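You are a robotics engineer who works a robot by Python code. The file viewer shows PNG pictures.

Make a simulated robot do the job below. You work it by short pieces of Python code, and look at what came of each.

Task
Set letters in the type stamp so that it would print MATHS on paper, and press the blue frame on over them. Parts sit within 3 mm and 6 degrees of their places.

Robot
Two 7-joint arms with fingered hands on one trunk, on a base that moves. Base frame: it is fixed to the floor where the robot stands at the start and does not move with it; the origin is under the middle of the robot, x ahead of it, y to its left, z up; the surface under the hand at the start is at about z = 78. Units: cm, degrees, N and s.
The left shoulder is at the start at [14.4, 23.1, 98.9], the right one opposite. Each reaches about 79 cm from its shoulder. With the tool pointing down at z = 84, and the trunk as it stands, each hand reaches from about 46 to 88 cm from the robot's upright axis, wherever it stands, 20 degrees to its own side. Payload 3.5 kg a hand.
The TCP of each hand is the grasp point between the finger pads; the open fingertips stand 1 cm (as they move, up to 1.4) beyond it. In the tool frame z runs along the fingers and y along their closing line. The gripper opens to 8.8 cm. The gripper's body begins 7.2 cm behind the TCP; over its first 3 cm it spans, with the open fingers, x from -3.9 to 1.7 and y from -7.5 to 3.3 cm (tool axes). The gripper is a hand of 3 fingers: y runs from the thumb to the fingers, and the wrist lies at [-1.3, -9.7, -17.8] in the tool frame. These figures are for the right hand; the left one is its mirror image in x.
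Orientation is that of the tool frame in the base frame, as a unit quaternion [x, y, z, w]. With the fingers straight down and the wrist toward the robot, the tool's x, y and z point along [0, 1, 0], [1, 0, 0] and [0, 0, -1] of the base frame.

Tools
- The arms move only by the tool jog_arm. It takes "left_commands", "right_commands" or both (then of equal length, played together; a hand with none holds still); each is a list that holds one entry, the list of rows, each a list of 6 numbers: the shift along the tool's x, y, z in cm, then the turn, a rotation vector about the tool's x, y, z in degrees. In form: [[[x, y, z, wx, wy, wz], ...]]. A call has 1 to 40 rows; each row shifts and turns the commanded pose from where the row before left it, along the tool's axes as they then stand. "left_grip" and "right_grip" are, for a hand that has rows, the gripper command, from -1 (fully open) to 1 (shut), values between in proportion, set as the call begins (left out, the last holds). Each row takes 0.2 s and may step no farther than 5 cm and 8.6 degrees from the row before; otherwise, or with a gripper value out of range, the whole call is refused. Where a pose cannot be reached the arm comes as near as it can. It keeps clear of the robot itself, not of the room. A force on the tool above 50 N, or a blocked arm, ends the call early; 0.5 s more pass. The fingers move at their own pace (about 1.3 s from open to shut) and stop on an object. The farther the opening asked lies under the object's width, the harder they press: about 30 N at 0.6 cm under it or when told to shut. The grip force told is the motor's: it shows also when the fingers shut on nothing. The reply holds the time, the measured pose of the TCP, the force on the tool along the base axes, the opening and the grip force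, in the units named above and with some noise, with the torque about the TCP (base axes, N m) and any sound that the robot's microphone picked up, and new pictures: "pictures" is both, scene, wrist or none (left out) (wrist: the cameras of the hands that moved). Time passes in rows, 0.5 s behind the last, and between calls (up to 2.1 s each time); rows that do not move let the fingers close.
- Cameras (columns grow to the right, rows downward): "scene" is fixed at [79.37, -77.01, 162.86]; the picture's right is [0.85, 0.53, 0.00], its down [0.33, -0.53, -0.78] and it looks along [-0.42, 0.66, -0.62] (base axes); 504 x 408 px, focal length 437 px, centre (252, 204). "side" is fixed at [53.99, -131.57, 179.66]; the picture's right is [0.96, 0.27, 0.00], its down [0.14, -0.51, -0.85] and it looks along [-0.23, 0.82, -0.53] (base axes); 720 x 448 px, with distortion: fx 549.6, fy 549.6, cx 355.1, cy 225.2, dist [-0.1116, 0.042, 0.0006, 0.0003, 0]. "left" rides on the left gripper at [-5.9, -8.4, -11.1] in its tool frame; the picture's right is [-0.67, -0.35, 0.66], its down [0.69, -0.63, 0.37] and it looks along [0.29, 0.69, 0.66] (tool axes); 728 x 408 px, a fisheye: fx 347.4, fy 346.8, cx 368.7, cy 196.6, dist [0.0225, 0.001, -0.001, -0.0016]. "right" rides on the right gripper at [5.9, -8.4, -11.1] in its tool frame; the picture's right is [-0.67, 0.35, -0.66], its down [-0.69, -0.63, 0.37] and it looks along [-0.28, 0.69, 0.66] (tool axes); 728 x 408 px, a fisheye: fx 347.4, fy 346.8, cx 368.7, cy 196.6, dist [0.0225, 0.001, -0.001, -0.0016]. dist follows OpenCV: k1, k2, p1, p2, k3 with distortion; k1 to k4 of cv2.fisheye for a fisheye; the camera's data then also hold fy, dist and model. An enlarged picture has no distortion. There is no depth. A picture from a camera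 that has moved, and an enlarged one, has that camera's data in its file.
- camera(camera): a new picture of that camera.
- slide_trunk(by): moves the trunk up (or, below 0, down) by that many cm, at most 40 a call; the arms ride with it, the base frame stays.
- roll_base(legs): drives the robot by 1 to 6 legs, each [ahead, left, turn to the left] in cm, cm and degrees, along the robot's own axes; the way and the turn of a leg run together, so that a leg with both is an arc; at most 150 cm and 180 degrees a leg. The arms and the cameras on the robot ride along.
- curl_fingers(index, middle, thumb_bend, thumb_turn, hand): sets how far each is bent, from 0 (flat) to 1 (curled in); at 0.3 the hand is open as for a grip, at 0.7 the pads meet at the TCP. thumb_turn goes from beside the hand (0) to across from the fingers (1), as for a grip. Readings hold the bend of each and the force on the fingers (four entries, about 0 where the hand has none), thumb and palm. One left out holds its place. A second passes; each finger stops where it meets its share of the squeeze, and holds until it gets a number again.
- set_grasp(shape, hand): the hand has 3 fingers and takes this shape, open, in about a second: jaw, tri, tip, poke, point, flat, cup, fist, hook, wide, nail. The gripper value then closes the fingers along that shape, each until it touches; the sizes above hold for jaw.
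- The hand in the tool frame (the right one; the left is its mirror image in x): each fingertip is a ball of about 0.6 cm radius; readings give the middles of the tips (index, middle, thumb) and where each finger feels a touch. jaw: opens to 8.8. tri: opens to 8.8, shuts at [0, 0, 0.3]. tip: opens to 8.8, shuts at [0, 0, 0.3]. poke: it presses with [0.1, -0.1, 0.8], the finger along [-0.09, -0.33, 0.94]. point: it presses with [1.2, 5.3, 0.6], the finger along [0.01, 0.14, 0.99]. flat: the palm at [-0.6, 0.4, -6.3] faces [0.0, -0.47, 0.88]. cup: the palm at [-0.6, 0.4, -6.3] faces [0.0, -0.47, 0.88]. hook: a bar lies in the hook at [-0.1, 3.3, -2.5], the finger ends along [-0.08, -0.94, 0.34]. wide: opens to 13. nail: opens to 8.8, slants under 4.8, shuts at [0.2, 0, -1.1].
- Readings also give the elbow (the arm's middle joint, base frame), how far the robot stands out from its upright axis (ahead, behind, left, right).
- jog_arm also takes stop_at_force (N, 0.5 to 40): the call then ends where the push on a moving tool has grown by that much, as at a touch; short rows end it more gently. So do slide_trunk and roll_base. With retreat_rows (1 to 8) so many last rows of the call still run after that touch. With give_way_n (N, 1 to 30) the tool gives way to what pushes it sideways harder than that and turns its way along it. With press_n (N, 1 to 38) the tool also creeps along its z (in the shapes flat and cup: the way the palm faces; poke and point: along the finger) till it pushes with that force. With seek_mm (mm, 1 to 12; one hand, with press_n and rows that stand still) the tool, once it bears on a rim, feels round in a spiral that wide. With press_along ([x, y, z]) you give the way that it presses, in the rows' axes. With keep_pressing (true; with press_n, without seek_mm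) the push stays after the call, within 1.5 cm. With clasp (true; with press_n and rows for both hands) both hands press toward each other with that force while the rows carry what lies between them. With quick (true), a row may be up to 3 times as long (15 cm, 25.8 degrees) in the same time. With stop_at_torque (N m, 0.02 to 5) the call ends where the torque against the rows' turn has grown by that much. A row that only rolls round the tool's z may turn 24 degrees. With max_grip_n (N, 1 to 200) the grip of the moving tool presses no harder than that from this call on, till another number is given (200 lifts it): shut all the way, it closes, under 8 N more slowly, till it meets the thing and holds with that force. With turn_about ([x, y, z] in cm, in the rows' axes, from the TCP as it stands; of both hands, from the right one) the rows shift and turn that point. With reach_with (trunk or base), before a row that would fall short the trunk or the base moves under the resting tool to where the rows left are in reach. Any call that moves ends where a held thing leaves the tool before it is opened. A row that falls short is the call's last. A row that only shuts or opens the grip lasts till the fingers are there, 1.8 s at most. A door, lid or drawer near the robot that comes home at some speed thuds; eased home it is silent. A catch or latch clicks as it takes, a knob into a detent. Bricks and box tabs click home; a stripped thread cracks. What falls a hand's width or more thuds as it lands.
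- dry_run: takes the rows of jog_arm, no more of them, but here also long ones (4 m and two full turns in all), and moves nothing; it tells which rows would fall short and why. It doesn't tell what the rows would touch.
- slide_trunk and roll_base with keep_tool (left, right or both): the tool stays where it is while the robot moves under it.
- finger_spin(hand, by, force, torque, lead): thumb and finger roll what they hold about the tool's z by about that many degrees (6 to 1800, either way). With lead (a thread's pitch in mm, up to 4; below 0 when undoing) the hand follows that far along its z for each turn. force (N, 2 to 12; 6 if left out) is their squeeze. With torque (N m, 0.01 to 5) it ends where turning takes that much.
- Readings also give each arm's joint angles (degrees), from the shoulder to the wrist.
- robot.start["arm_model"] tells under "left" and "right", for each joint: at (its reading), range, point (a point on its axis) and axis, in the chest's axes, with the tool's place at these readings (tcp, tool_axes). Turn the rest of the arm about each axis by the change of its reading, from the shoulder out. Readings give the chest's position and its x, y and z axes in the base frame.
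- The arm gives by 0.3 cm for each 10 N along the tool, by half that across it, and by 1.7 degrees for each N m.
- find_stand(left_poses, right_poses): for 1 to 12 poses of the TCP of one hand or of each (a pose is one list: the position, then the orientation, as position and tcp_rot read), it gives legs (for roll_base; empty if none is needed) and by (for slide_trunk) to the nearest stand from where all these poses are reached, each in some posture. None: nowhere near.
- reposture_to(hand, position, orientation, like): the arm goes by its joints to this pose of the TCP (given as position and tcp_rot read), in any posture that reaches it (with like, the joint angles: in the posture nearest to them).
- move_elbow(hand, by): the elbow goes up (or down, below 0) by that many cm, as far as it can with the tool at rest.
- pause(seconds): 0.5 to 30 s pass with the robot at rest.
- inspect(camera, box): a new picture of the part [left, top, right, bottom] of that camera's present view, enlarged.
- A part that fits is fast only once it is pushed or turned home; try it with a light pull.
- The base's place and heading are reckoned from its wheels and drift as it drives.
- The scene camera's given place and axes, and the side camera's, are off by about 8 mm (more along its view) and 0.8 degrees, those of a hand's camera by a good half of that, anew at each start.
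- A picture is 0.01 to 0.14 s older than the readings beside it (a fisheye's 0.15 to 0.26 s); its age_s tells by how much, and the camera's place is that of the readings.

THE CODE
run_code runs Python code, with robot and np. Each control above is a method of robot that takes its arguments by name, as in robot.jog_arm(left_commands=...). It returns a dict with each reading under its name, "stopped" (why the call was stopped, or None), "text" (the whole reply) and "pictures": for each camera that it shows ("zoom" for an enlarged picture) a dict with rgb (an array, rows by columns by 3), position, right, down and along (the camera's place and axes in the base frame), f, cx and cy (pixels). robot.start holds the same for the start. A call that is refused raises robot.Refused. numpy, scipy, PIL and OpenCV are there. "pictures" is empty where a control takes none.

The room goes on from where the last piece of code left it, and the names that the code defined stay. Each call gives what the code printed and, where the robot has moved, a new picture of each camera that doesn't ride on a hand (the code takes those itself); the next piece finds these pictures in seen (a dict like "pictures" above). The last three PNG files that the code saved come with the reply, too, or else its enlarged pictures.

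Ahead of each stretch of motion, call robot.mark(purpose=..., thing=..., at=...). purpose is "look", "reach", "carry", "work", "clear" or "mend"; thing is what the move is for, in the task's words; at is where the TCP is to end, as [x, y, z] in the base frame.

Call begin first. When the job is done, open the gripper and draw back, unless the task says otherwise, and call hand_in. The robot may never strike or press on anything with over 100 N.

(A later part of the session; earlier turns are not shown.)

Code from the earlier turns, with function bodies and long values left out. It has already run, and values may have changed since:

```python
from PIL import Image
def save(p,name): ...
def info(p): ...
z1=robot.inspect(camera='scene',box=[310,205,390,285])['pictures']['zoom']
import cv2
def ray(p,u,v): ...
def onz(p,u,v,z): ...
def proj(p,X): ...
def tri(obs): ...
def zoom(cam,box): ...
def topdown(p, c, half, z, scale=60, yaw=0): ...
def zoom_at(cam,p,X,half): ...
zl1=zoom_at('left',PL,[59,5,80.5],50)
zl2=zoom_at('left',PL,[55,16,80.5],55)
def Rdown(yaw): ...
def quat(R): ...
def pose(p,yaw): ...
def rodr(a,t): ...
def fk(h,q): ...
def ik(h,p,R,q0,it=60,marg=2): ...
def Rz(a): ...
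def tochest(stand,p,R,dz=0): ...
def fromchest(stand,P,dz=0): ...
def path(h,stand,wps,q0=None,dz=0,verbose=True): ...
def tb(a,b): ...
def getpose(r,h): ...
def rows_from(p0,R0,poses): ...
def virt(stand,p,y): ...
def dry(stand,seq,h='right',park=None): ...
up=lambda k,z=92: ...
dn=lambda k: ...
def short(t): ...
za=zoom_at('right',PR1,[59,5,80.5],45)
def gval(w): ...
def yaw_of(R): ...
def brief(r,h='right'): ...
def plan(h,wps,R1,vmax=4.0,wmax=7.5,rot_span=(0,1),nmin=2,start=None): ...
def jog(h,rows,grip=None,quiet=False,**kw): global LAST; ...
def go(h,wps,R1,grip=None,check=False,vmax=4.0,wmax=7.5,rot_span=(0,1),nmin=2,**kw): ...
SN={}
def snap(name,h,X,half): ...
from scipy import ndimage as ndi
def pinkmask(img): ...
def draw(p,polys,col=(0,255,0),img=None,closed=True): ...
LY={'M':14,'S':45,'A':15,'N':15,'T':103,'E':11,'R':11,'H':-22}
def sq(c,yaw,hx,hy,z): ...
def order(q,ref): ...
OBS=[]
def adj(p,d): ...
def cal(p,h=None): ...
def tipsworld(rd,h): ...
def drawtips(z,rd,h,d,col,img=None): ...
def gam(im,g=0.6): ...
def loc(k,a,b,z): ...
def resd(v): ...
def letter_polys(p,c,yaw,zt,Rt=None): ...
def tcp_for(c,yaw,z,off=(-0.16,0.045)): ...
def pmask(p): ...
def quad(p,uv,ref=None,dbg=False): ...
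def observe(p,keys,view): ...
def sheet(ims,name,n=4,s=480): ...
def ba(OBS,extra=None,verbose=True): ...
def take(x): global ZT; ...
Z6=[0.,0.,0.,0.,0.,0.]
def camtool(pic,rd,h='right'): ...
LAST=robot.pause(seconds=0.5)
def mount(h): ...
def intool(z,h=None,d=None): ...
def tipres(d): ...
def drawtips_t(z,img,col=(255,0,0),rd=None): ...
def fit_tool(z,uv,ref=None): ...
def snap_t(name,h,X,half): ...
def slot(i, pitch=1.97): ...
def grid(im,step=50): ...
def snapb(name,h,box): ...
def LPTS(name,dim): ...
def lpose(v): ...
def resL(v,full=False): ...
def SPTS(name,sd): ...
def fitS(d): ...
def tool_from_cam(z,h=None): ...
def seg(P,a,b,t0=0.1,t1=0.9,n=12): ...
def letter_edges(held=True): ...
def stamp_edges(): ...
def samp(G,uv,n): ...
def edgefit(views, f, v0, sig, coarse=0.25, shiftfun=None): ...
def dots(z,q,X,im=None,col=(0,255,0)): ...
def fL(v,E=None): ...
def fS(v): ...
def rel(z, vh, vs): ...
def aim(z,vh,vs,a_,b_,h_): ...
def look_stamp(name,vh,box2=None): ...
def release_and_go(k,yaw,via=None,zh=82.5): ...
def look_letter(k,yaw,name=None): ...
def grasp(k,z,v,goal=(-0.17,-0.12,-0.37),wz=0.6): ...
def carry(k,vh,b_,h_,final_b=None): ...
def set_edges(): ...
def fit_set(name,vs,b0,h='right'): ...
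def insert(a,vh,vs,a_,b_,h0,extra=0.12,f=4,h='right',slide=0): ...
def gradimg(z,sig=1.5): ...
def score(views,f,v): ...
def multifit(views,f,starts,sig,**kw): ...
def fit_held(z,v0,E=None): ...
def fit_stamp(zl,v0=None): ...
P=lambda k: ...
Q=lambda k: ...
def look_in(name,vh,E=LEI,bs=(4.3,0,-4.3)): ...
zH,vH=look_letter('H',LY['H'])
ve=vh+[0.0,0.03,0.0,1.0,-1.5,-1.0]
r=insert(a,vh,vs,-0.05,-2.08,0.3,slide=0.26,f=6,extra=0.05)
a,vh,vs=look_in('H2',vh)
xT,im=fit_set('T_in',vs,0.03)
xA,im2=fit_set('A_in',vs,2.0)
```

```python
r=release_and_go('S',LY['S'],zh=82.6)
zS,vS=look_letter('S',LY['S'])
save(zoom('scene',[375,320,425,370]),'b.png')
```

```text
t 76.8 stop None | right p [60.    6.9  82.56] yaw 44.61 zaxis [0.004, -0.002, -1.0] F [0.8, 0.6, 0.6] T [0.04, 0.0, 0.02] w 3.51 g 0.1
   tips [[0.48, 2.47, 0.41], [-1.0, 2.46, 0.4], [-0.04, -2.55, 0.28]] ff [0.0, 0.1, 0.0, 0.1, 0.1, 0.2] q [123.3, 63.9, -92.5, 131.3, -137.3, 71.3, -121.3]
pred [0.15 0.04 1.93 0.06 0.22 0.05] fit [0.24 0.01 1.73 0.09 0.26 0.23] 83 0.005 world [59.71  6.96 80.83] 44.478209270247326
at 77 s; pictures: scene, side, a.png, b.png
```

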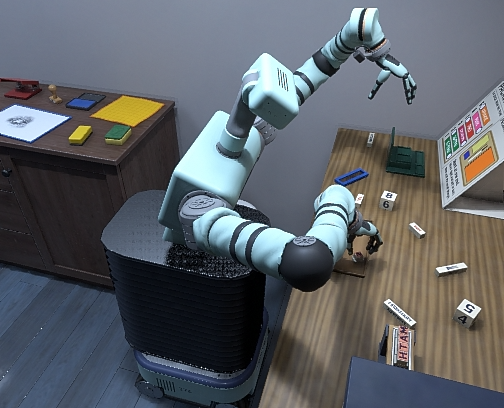

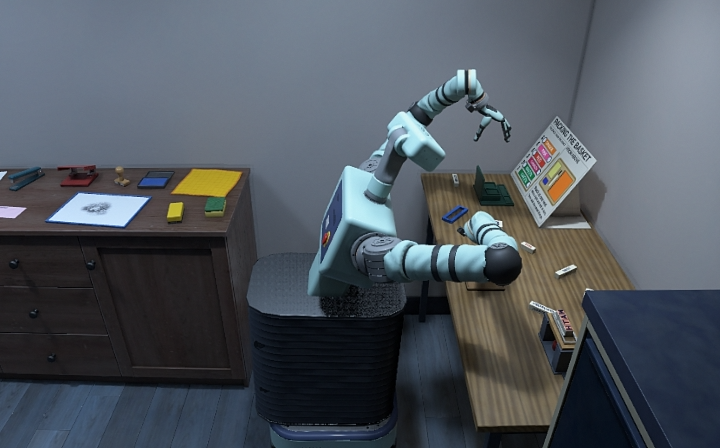

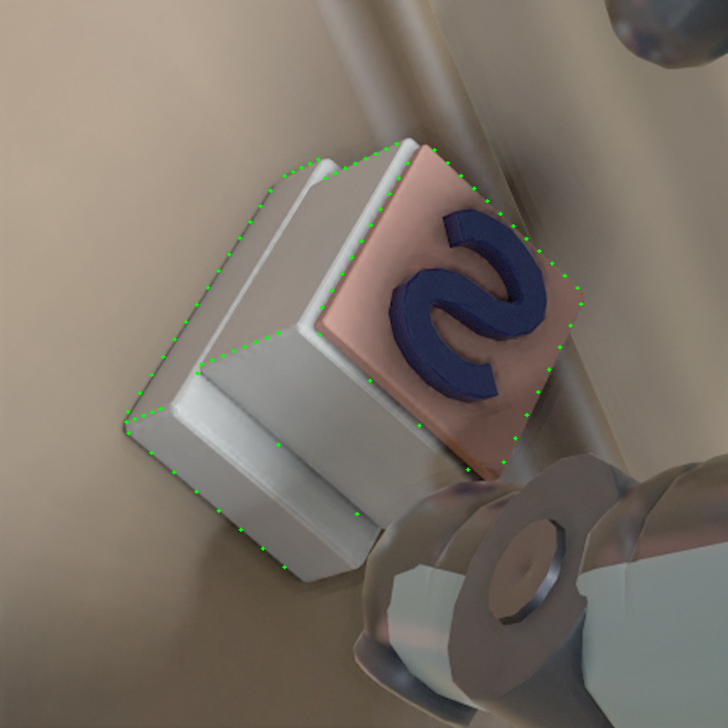

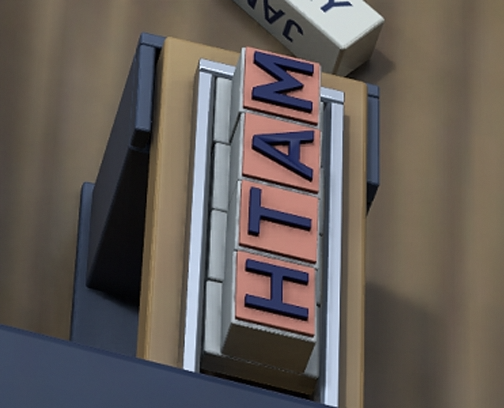

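```python
ims=[]
for k,zz in [('S',za),('S',zl1),('H',zl2),('H',SN['Mh_H'])]:
    pc=dict(zz);c=None
    for o in OBS:
        if o['k']==k and o['p']['rgb'] is zz['rgb']:c=o['q']
    Hm=cv2.getPerspectiveTransform(c.astype(np.float32),np.float32([[20,20],[20,320],[320,320],[320,20]]))
    t=cv2.warpPerspective(np.asarray(zz['rgb']),Hm,(340,340))
    m=((t[...,2].astype(float)>1.15*t[...,0])).astype(np.float32);cy,cx=ndi.center_of_mass(m)
    ys,xs=np.nonzero(m);bx,by=(xs.min()+xs.max())/2,(ys.min()+ys.max())/2
    m2=cv2.warpAffine(m,cv2.getRotationMatrix2D((bx,by),180,1),(340,340));print(k,'overlap',(m*m2).sum()/m.sum(),cx-bx,cy-by)
    ims.append(np.vstack([t,(np.dstack([m,m2,m2])*255).astype(np.uint8)]))
Image.fromarray(np.hstack(ims)).save('a.png')
```

```text
S overlap 0.9878805 0.10083794915493627 -0.09695592482128745
S overlap 0.97804046 0.45166017971266115 -0.09579068761712506
H overlap 0.9942524 -0.21525096525095933 0.06559319059317659
H overlap 0.9771218 -0.8792830785450576 0.5010894394658294
at 77 s; pictures: a.png
```

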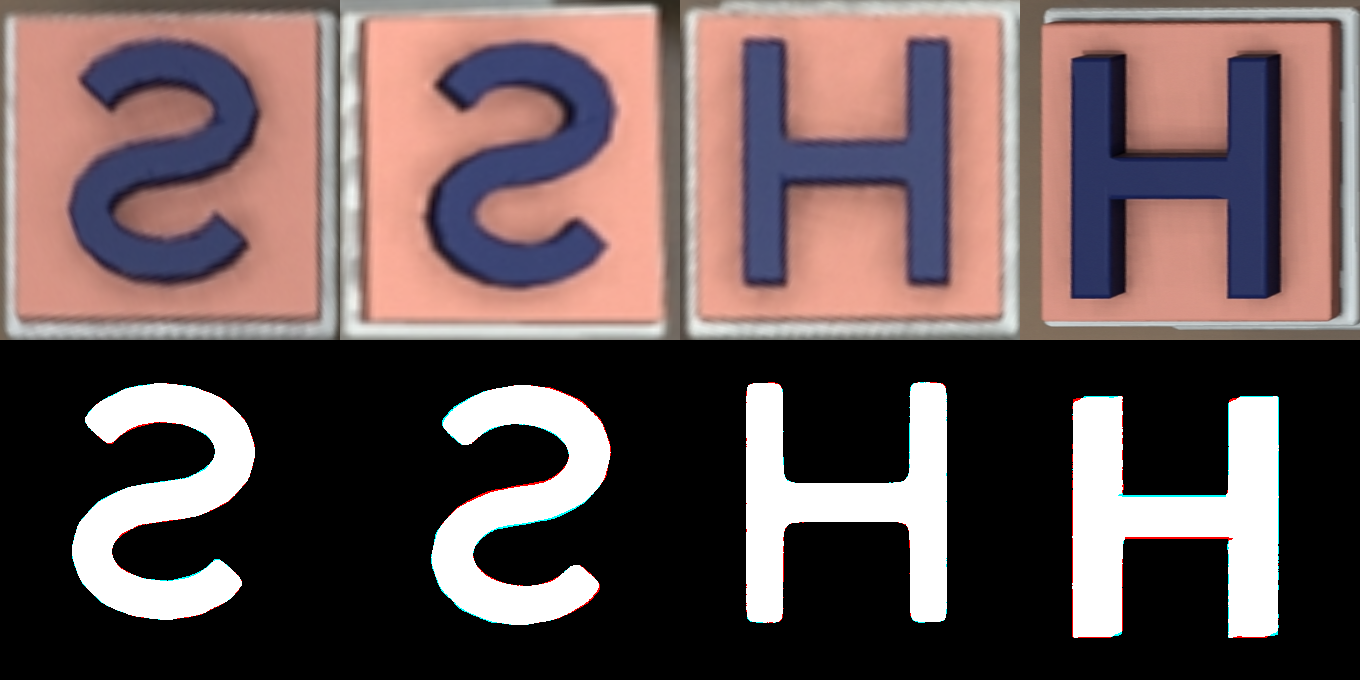

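```python
vh=grasp('S',zS,vS,goal=(-0.2,-0.15,-0.33),wz=0.9)
```

```text
[0.36 0.29 2.24 0.06 0.22 0.23]
t 79.3 stop None | right p [59.86  7.4  80.26] yaw 44.61 zaxis [0.0, 0.006, -1.0] F [0.4, 0.2, 0.2] T [-0.01, -0.01, -0.01] w 1.24 g 8.4
   tips [[0.52, 0.99, 0.38], [-0.94, 1.15, 0.33], [0.01, -1.64, 0.23]] ff [6.2, 2.0, 0.1, 0.0, 7.9, 0.0] q [120.3, 61.7, -93.7, 130.9, -142.1, 70.7, -118.4]
[[0.48, 0.7, 0.4], [-1.0, 1.0, 0.77], [-0.02, -1.21, 0.3]]
held [-0.1  -0.32 -0.58  0.18  0.11 -0.65] 77 0.003 [21.7, 21.7, 21.6, 21.6, 21.5, 21.5] 2nd [-0.1  -0.32 -0.59  0.1   0.1  -0.66]
at 79 s; pictures: scene, side, a.png
```

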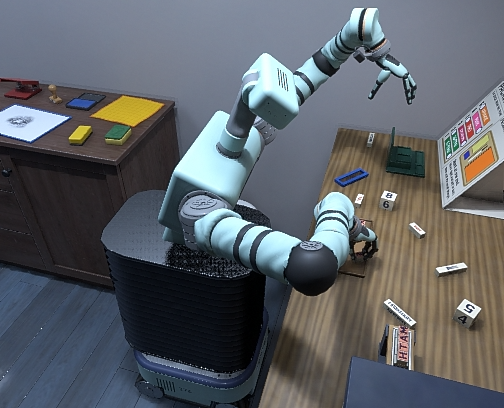

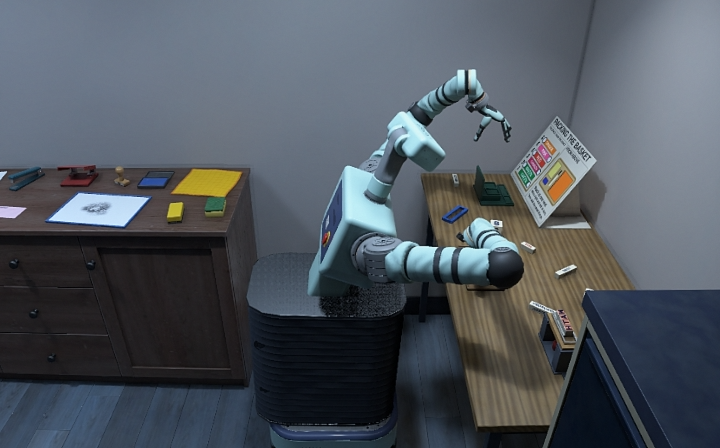

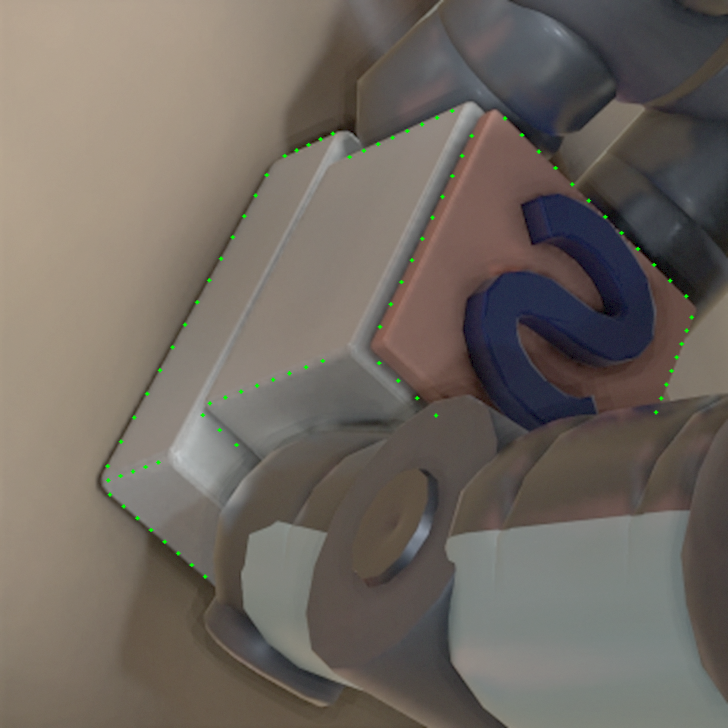

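```python
SC=np.array([78.07,-20.4,87.06]);SY=15.55
ve=vh+[0.0,0.03,0.0,1.0,-1.0,-1.0]
r=carry('S',ve,-4.38,0.6,-3.9)
def look_stamp(name,vh,bs=(4.3,0,-4.3)):
    a=snapb(name+'L','right',[310,215,400,305])
    full=robot.camera(camera='right')['pictures']['right'];fc=cal(full,'right');zl=[]
    for i,bb in enumerate(bs):
        u,v=proj(fc,SC+Rz(SY)@[-.5,bb,-.3])[0];u=np.clip(u,48,680);v=np.clip(v,48,360)
        zl.append(snapb(name+'e%d'%i,'right',[u-48,v-48,u+48,v+48]))
    vh=fit_held(a,vh);vs=fit_stamp(zl)
    sheet([dots(a,intool(a),fL(vh)[0])]+[dots(z,cal(z),fS(vs)[0]) for z in zl],'a.png',2,640)
    print('rel',*rel(a,vh,vs),'tool',tool_from_cam(a)[0])
    return a,vh,vs
a,vh,vs=look_stamp('S1',ve)
xH,im=fit_set('H_in',vs,-1.83);xT,im2=fit_set('T_in',vs,0.11);sheet([im,im2],'b.png',2,600)
```

```text
21 [1.15 1.62 2.04 2.45 2.8  3.11 3.35 3.51 3.59 3.59 3.51 3.35 3.12 2.82 2.46 1.96 1.6  1.15 0.   0.   0.  ]
t 84.5 stop None | right p [ 79.42 -24.49  89.21] yaw 13.81 zaxis [0.012, 0.016, -1.0] F [-0.4, 0.0, -0.1] T [0.03, -0.03, -0.01] w 1.16 g 8.6
   tips [[0.46, 1.03, 0.37], [-0.94, 1.04, 0.23], [0.14, -1.58, 0.33]] ff [7.3, 3.0, 0.0, 0.1, 9.6, 0.0] q [117.4, 105.1, -91.8, 106.0, -111.2, 64.2, -162.7]
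held [-0.03 -0.18 -0.61  1.59 -1.29  1.82] 82 0.004 [21.5, 21.5, 21.5, 21.5, 21.5, 21.5] 2nd [-0.03 -0.18 -0.61  1.54 -1.25  1.79]
stamp [ 78.14 -20.38  87.    15.48] 171 0.004 [49.8, 48.3, 47.4, 47.3, 46.6, 45.0]
rel [-0.17 -4.39  0.69] [ 0.71 -0.61  3.34] tool [ 79.34 -24.55  89.24]
H_in a,b,yaw,dz [ 0.04 -1.85 -0.13  0.  ] 68 0.007
T_in a,b,yaw,dz [0.06 0.14 0.05 0.  ] 68 0.004
at 84 s; pictures: scene, side, a.png, b.png
```

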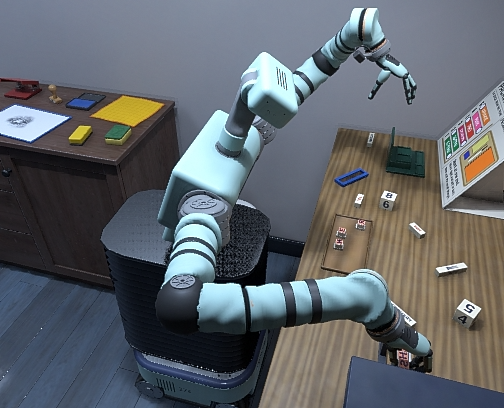

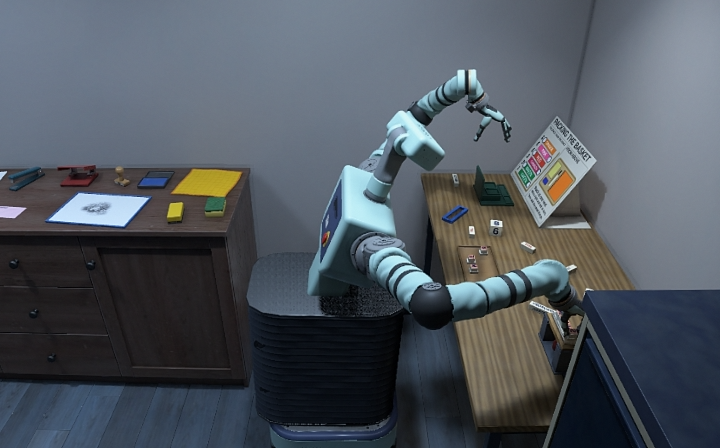

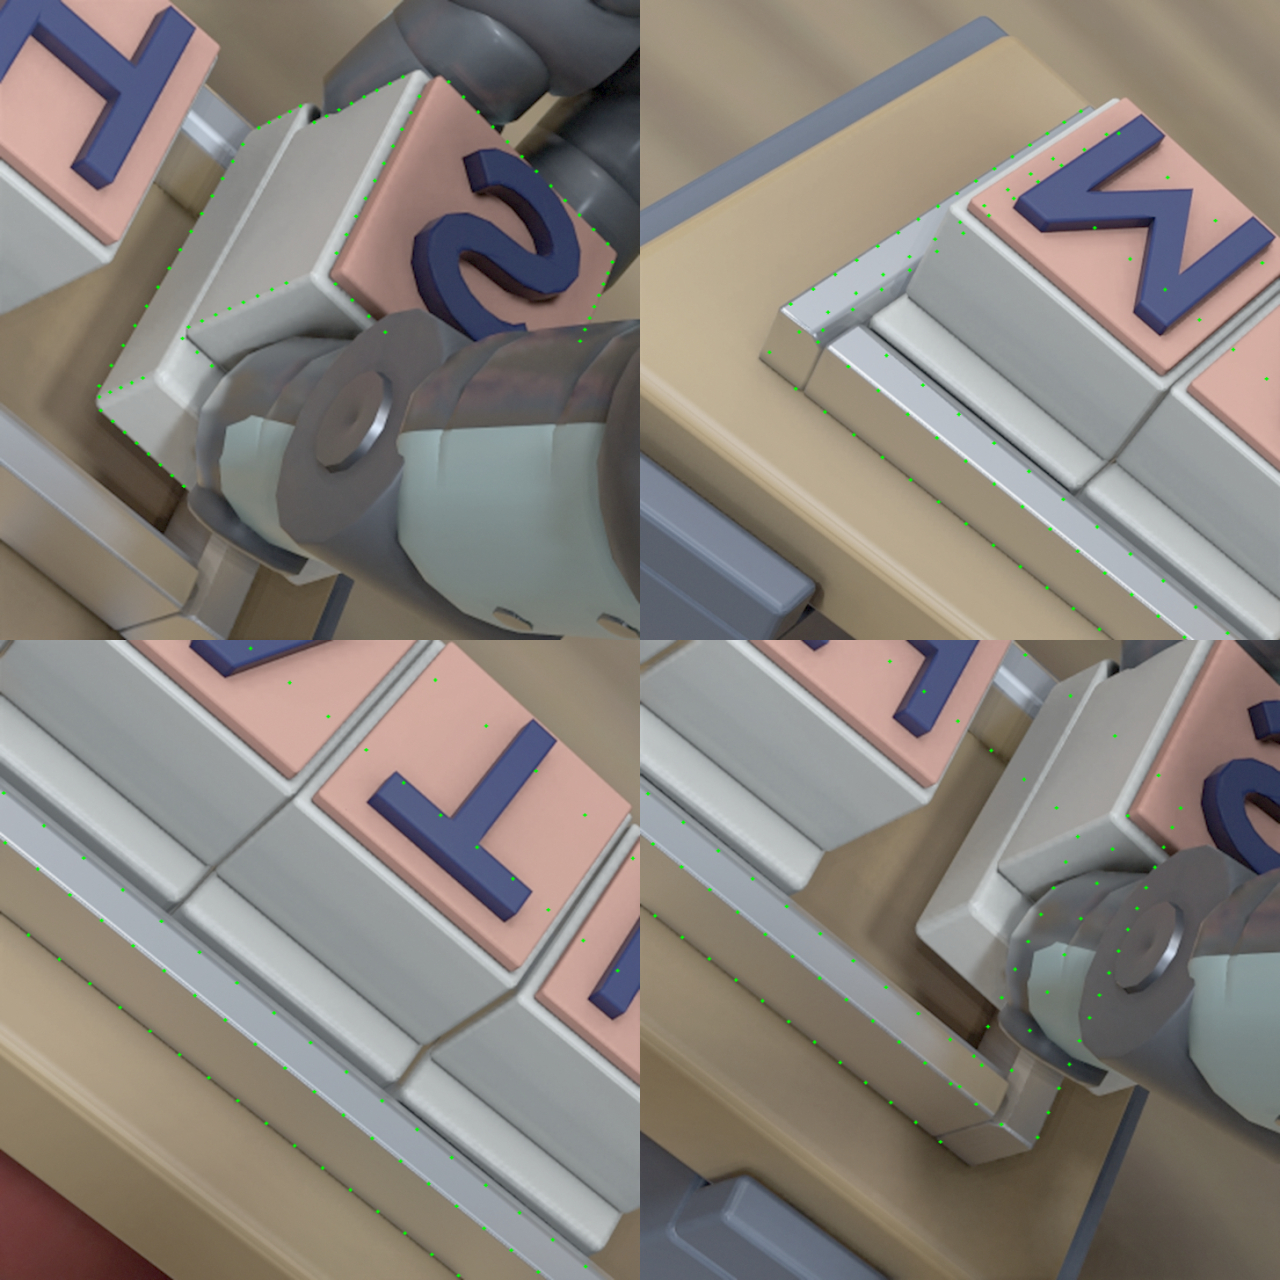

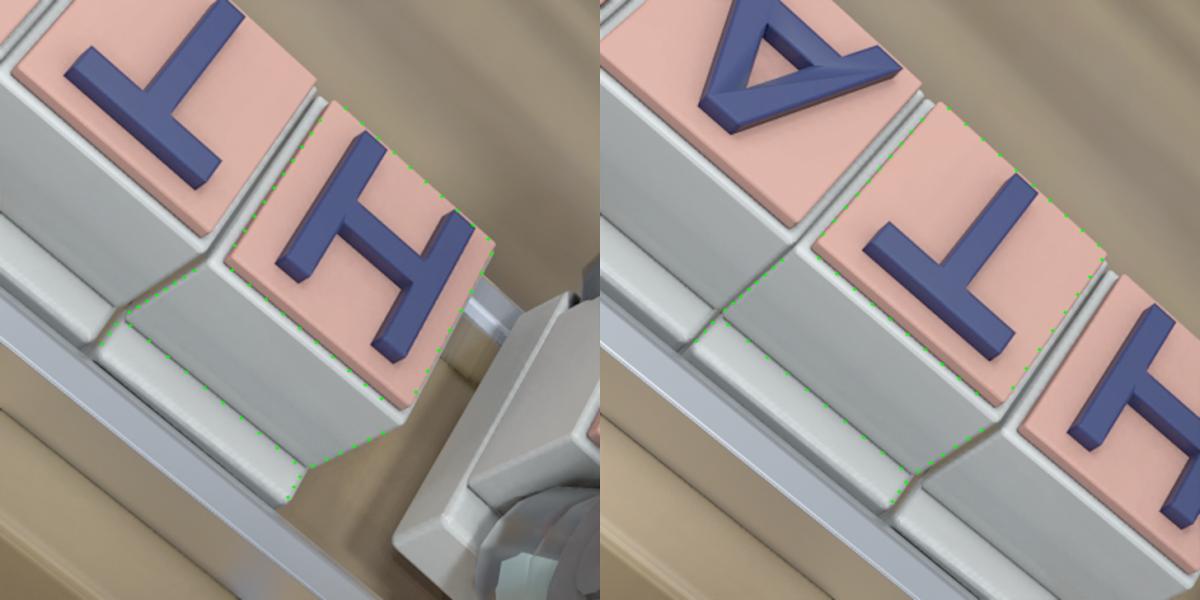

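```python
r=insert(a,vh,vs,-0.06,-3.83,0.35,f=5,extra=-0.02)
print(r.get('right_mean force'),r.get('right_touch'))
a,vh,vs=look_in('S2',vh)
xH,im=fit_set('H_in',vs,-1.83);xT,im2=fit_set('T_in',vs,0.11);sheet([im,im2],'b.png',2,600)
```

```text
[ 0.53  0.04  1.45 -0.66  0.68 -3.34]
t 86.4 stop None | right p [ 79.27 -23.94  88.04] yaw 16.93 zaxis [0.021, 0.035, -0.999] F [0.8, -1.1, 3.4] T [0.02, 0.05, -0.03] w 1.08 g 8.0
   tips [[0.64, 1.1, 0.37], [-0.88, 1.24, 0.3], [0.0, -1.46, 0.4]] ff [7.0, 4.1, 0.0, 0.0, 12.9, 0.1] q [115.3, 105.1, -92.1, 106.5, -108.5, 59.1, -163.7]
[0.31, -1.25, 3.12] [[0.62, 0.66, 0.42], [-0.79, 0.92, 0.48], [0.1, -1.31, 0.51]]
stamp [ 78.09 -20.61  87.05  15.73] 144 0.004 [44.0, 43.9, 43.6, 43.6, 39.9, 37.1]
held [-0.07 -0.14 -0.59  2.5  -1.97 -0.53] 47 0.002 [13.2, 13.2, 13.2, 13.2, 13.2, 13.1] 2nd [-0.07 -0.13 -0.58  2.45 -1.97 -0.54]
rel [ 0.02 -3.75 -0.65] [ 0.84 -0.53 -1.78] tool [ 79.28 -24.05  87.97]
H_in a,b,yaw,dz [ 0.01 -1.71  0.   -0.  ] 68 0.006
T_in a,b,yaw,dz [0.04 0.2  0.22 0.  ] 67 0.011
at 86 s; pictures: scene, side, a.png, b.png
```

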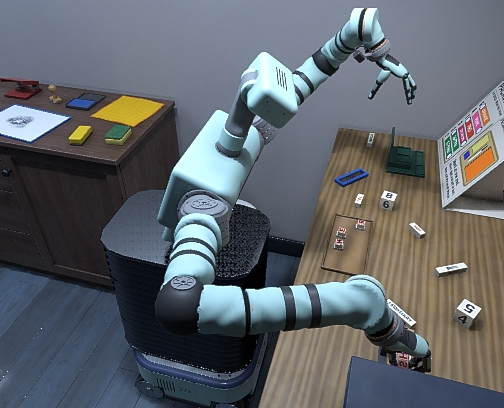

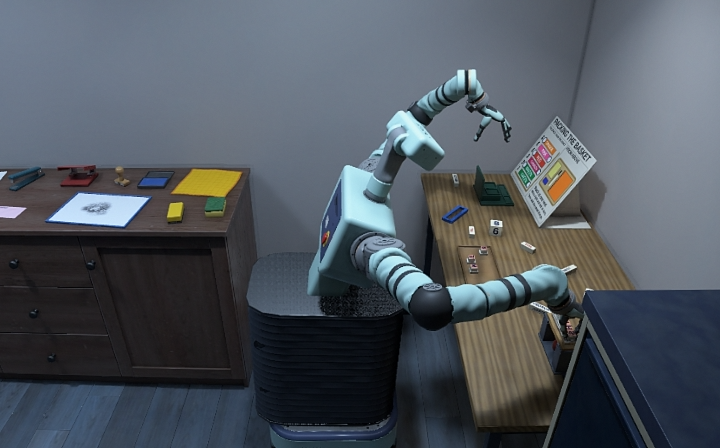

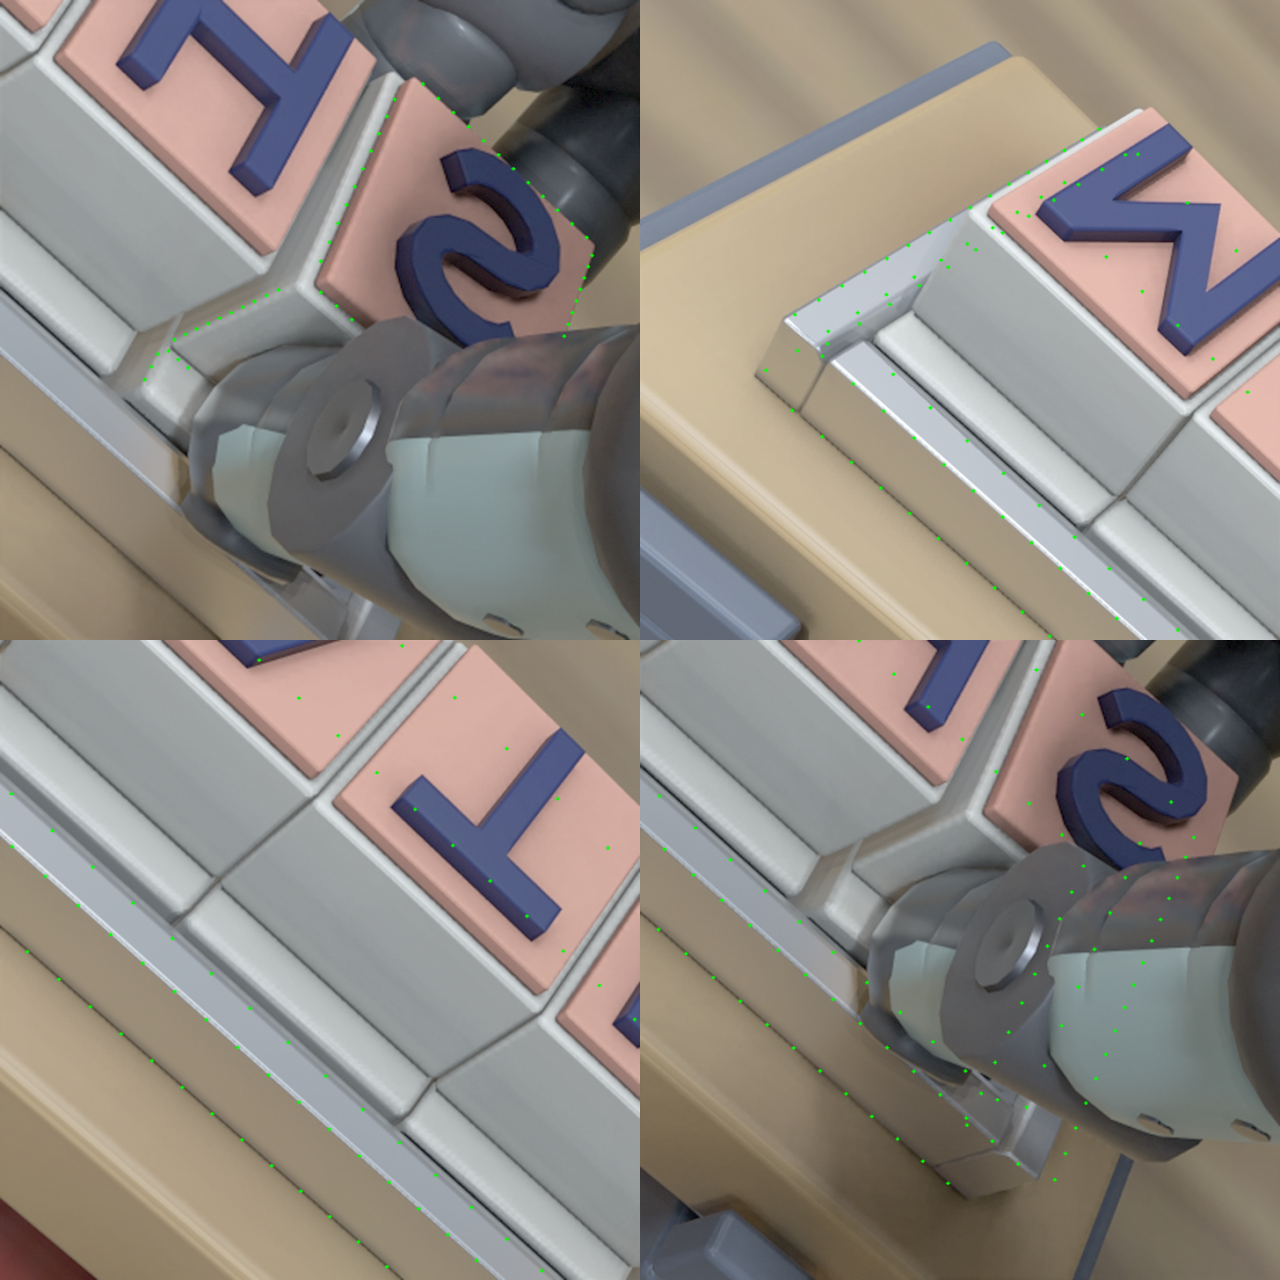

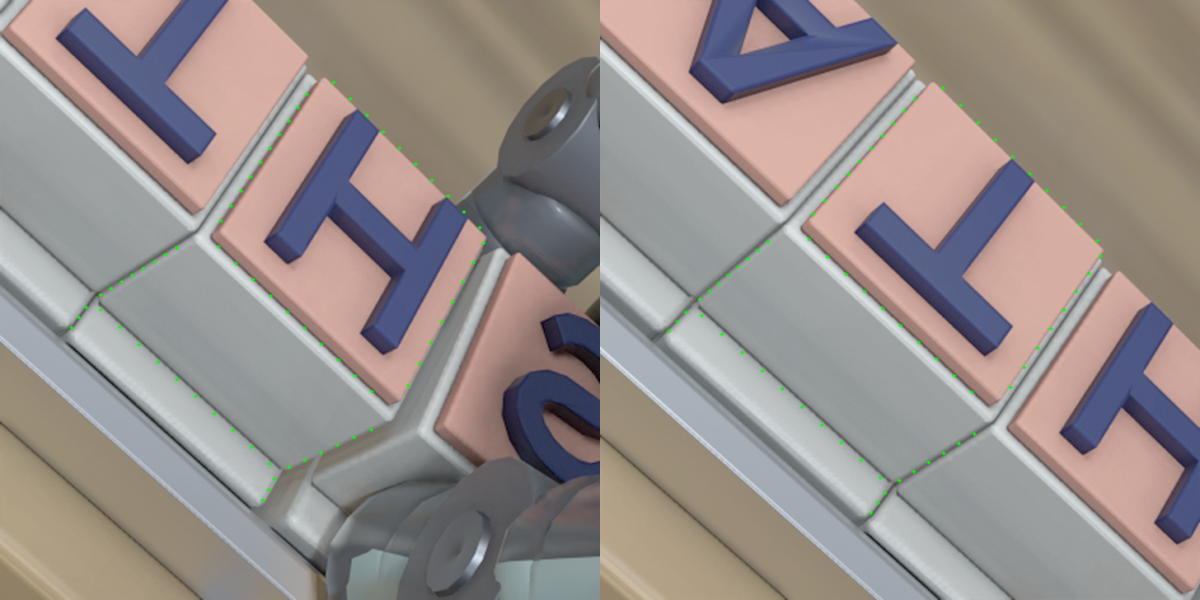

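```python
fl=robot.camera(camera='left')['pictures']['left'];save(fl,'b.png')
zf=zoom('scene',[328,155,378,197]);zf2=zoom('side',[435,195,485,235])
Image.fromarray(np.hstack([grid(zf['rgb']),grid(zf2['rgb'])[:408]]) if zf2['rgb'].shape[0]>=408 else zf['rgb']).save('a.png')
print(LAST['text'])
S1=[10.81,-2.44,16.8]
def virt2(stand,p,y):
    pl=Rz(stand[2]).T@(np.array(p,float)-[stand[0],stand[1],0]);return Rz(S1[2])@pl+[S1[0],S1[1],0],Rdown(y-stand[2]+S1[2])
p0,R0=getpose(LAST,'left');pr,Rr=getpose(LAST,'right')
rpark=(Rz(S1[2])@[44,-27,106]+[S1[0],S1[1],0],Rdown(S1[2]))
for st in [[13,-12,-5],[14,-16,0],[14,-16,-8],[16,-22,0],[18,-27,8],[20,-32,16],[13,-14,-15]]:
    sq_=[(np.array([43,42.5,84]),Rdown(-23.5)),(np.array([43,42.5,79]),Rdown(-23.5)),(np.array([45,40,90]),Rdown(-20)),virt2(st,[76,-14,94],15.6),virt2(st,[78.1,-20.4,91],15.6),virt2(st,[78.1,-20.4,87],15.6),virt2(st,[80.1,-22.4,87],18)]
    t=robot.dry_run(left_commands=[rows_from(p0,R0,sq_)],right_commands=[rows_from(pr,Rr,[(pr+[0,0,5],Rr)]+[rpark]*(len(sq_)-1))])['text']
    print(st,'a',round(st[0]*.959+st[1]*.282,1),short(t))
    path('left',st,[('st',[78.1,-20.4,88],15.6)],q0=np.array(LAST['left_joint angles']))
```

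```text
t: 86.4
left_position: [53.13, 34.16, 112.2]
left_tcp_rot: [0.595, 0.803, 0.0, 0.0]
left_force: [-1.4, -0.3, 0.2]
left_mean force: [0.33, 0.21, -0.05]
left_wrist_torque: [0.02, 0.03, -0.05]
left_grip_width: 8.76
left_grasp_force: 0.1
left_shape: jaw
left_bend: [0.3, 0.3, 0.3, 0.97]
left_finger forces: [0.0, 0.2, 0.0, 0.1, 0.0, 0.0]
left_fingertips: [[-0.53, 4.79, 0.15], [0.97, 5.02, 0.24], [-0.02, -4.95, 0.08]]
left_joint angles: [131.4, 81.1, -54.1, 103.3, 143.0, -133.2, 102.4]
left_elbow: [27.3, 48.9, 113.04]
right_position: [79.27, -23.94, 88.04]
right_tcp_rot: [0.595, 0.803, 0.02, -0.002]
right_force: [0.8, -1.1, 3.4]
right_mean force: [0.31, -1.25, 3.12]
right_wrist_torque: [0.02, 0.05, -0.03]
right_grip_width: 1.08
right_grasp_force: 8.0
right_shape: jaw
right_bend: [0.64, 0.65, 0.63, 1.0]
right_finger forces: [7.0, 4.1, 0.0, 0.0, 12.9, 0.1]
right_fingertips: [[0.64, 1.1, 0.37], [-0.88, 1.24, 0.3], [0.0, -1.46, 0.4]]
right_touch: [[0.62, 0.66, 0.42], [-0.79, 0.92, 0.48], [0.1, -1.31, 0.51]]
right_joint angles: [115.3, 105.1, -92.1, 106.5, -108.5, 59.1, -163.7]
right_elbow: [46.56, -45.42, 107.25]
right joints allow a turn about the tool's z of: [340.0, 0.0]
trunk travel left (down, up): [-7.7, 37.7]
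robot x, y, heading: [10.81, -2.44, 16.8]
stands out: [63.7, 26.3, 51.6, 58.5]
chest position: [18.87, -0.13, 98.22]
chest axes: [[0.8904, 0.2697, -0.3668], [-0.2897, 0.9571, 0.0004], [0.3512, 0.1059, 0.9303]]
[13, -12, -5] a 9.1 every row is in reach
st       err 0.0 worst 0.0 s 8.6 [ 118.   27.  -72.   73.   99. -117.  128.] elb [ 59.   5. 103.] wr [ 68. -22. 106.]
[14, -16, 0] a 8.9 every row is in reach
st       err 0.0 worst 0.0 s 9.0 [ 118.   27.  -71.   76.   98. -117.  126.] elb [ 58.   5. 103.] wr [ 68. -22. 106.]
[14, -16, -8] a 8.9 every row is in reach
st       err 0.0 worst 0.0 s 9.6 [ 116.   41.  -73.   89.  103. -120.  135.] elb [ 61.   6. 103.] wr [ 68. -22. 106.]
[16, -22, 0] a 9.1 every row is in reach
st       err 0.0 worst 0.0 s 9.6 [ 115.   39.  -71.   92.  102. -119.  131.] elb [ 60.   6. 103.] wr [ 68. -22. 106.]
[18, -27, 8] a 9.6 every row is in reach
st       err 0.0 worst 0.0 s 9.7 [ 115.   36.  -69.   93.  100. -117.  126.] elb [ 58.   5. 103.] wr [ 68. -22. 106.]
[20, -32, 16] a 10.2 every row is in reach
st       err 0.0 worst 0.0 s 9.8 [ 114.   33.  -67.   93.   97. -114.  120.] elb [ 56.   4. 102.] wr [ 68. -22. 106.]
[13, -14, -15] a 8.5 every row is in reach
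st       err 0.0 worst 0.0 s 9.2 [ 115.   49.  -74.   93.  105. -122.  138.] elb [ 63.   6. 104.] wr [ 68. -22. 106.]
at 86 s; pictures: scene, side, b.png, a.png
```

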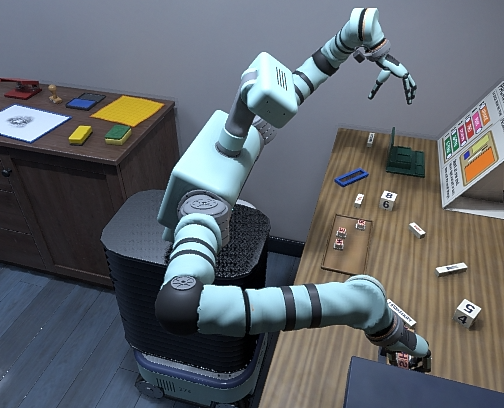

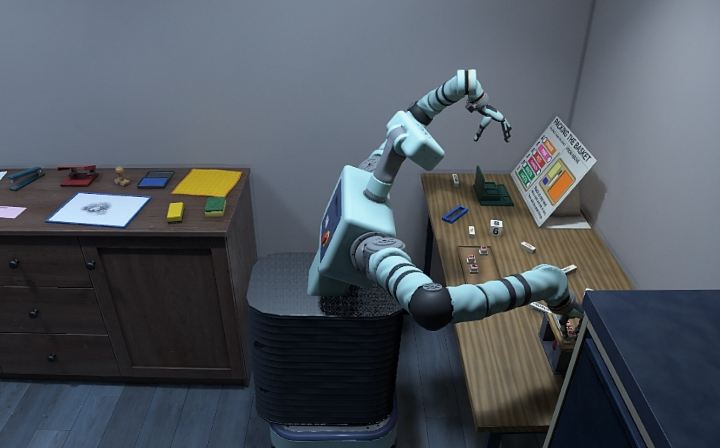

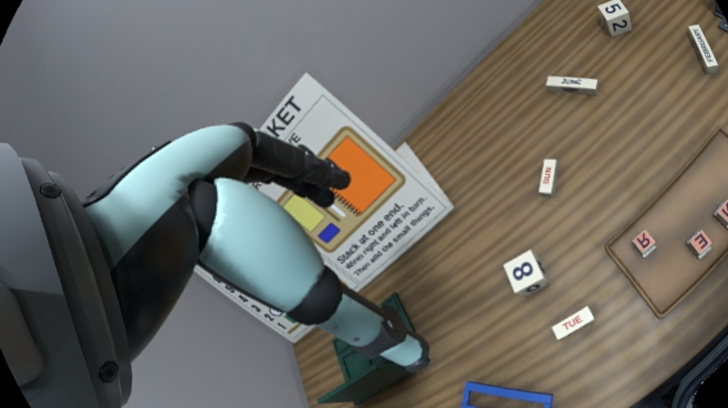

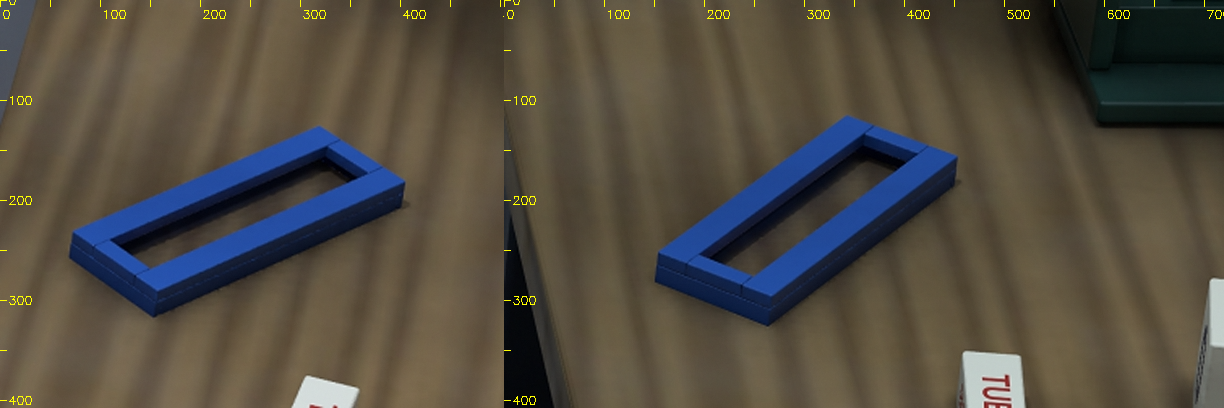

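```python
dS=np.array([51.6,18.1,80.63])-onz(z1,230,76,80.63);print('scene offset',dS)
FC=np.array([onz(zf,u,v,79.2) for u,v in [(73,232),(319,126),(405,183),(157,290)]])+dS;print(FC,FC.mean(0),np.linalg.norm(FC-np.roll(FC,1,0),axis=1))
fd=FC[1]+FC[2]-FC[0]-FC[3];FY=np.degrees(np.arctan2(fd[1],fd[0]))-90;print(FY)
pr,Rr=getpose(LAST,'right')
robot.mark(purpose='clear',thing='letter S',at=[float(c) for c in rpark[0]])
jog('right',[Z6],grip=gval(3.8),quiet=True)
ph=np.r_[FC.mean(0)[:2],83.0]
robot.mark(purpose='reach',thing='blue frame',at=[float(ph[0]),float(ph[1]),79.0])
pr,Rr=getpose(LAST,'right')
rl=plan('left',[np.r_[ph[:2]+[2.5,-2],97],ph+[0,0,3],ph],Rdown(FY),vmax=3.6,rot_span=(0,.85))
rr_=plan('right',[pr+[0,0,3.5],pr+[-4,2,10],rpark[0]],rpark[1],vmax=3.6,nmin=len(rl),rot_span=(.1,1))
rl=plan('left',[np.r_[ph[:2]+[2.5,-2],97],ph+[0,0,3],ph],Rdown(FY),vmax=3.6,rot_span=(0,.85),nmin=len(rr_))
rl+=[Z6]*3;rr_+=[Z6]*3
t=robot.dry_run(left_commands=[rl],right_commands=[rr_])['text'];print(t)
assert t.startswith('every')
LAST=robot.jog_arm(left_commands=[rl],right_commands=[rr_],left_grip=gval(6.6),right_grip=-1.0);brief(LAST,'left');brief(LAST)
full=robot.camera(camera='right')['pictures']['right']
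zz=snap('set5','right',SC+[0,0,1],50);save(zz,'a.png')
fl=robot.camera(camera='left')['pictures']['left'];save(fl,'b.png')
```

```text
scene offset [ 0.61 -0.36  0.  ]
[[39.82 37.26 79.2 ]
 [44.5  47.87 79.2 ]
 [48.32 46.11 79.2 ]
 [43.56 35.66 79.2 ]] [44.05 41.73 79.2 ] [ 4.07 11.59  4.21 11.48]
-24.152144933817098
every row is in reach
left fingertips at the last pose, as now bent (base frame): [[48.2, 39.4, 83.0], [48.9, 40.6, 82.9], [39.4, 43.9, 83.1]]
right fingertips at the last pose, as now bent (base frame): [[63.0, -14.5, 105.6], [63.4, -15.9, 105.6], [58.3, -16.4, 105.7]]
t 92.0 stop None | left p [43.86 41.76 83.21] yaw -24.08 zaxis [-0.001, -0.003, -1.0] F [0.7, -0.7, 0.1] T [0.02, 0.01, 0.0] w 6.68 g 0.1
   tips [[-0.54, 3.76, 0.41], [0.86, 3.9, 0.27], [0.06, -4.04, 0.27]] ff [0.0, 0.0, 0.1, 0.0, 0.0, 0.1] q [81.2, 123.8, -68.9, 132.6, 127.4, -40.5, -8.0]
t 92.0 stop None | right p [ 60.68 -15.69 106.13] yaw 16.93 zaxis [0.002, -0.001, -1.0] F [-0.3, -1.1, 0.2] T [0.0, 0.02, 0.01] w 8.03 g 0.1
   tips [[0.55, 4.79, 0.3], [-1.04, 4.89, 0.32], [0.03, -5.04, 0.06]] ff [0.0, 0.1, 0.1, 0.0, 0.1, 0.0] q [144.5, 103.7, -73.5, 126.0, -114.7, 114.7, -162.6]
at 93 s; pictures: scene, side, a.png, b.png
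```

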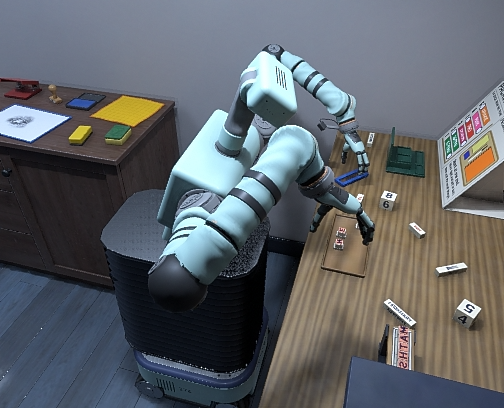

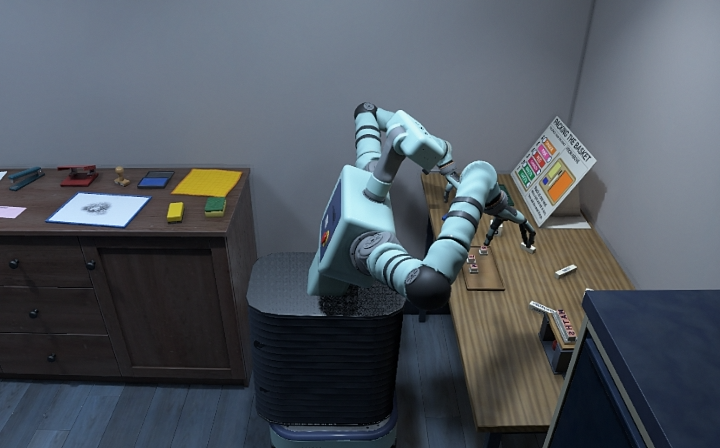

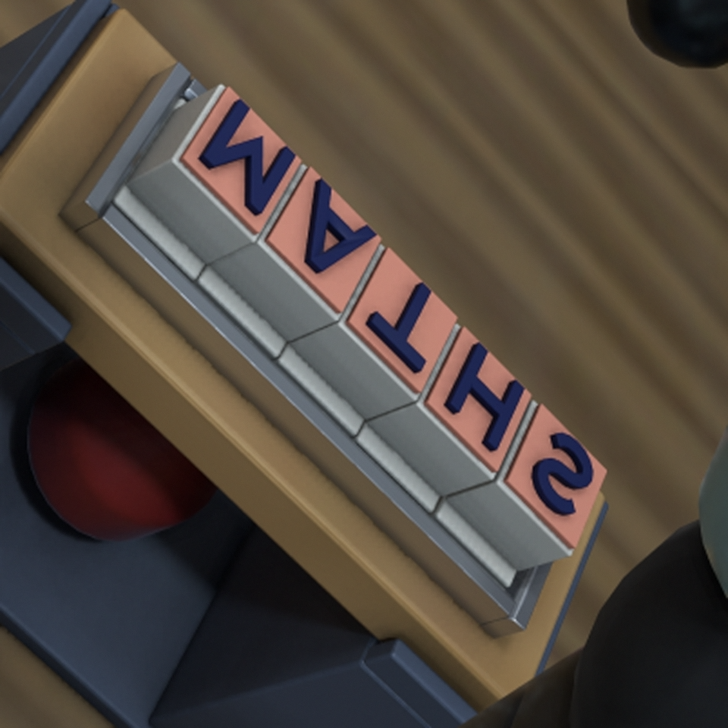

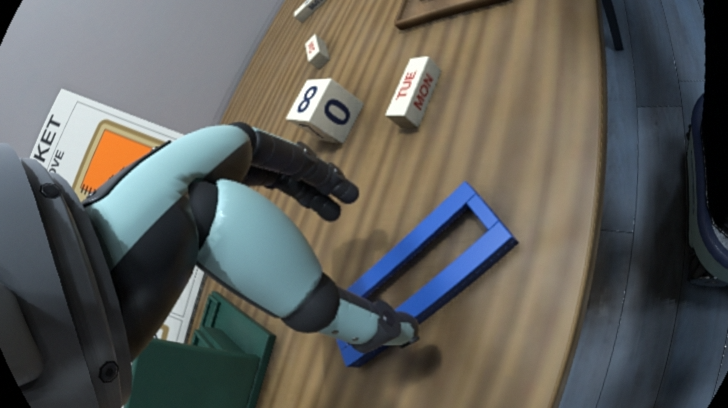

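```python
print(LAST['left_elbow'])
zlt=snapb('Lt','left',[270,160,450,370]);zf1=snapb('F1','left',[430,170,530,270]);zf2=snapb('F2','left',[310,275,410,375])
im=drawtips_t(zlt,np.ascontiguousarray(gam(zlt['rgb'],.55)))
Image.fromarray(grid(im)).save('a.png');Image.fromarray(grid(gam(zf1['rgb'],.6))).save('b.png');Image.fromarray(grid(gam(zf2['rgb'],.6))).save('c.png')
print(proj(intool(zlt),LAST['left_fingertips']),zlt['rgb'].shape)
```

```text
[8.34, 49.99, 109.69]
[[377.81 130.61]
 [312.79 180.06]
 [567.53 605.93]] (728, 728, 3)
at 96 s; pictures: a.png, b.png, c.png
```

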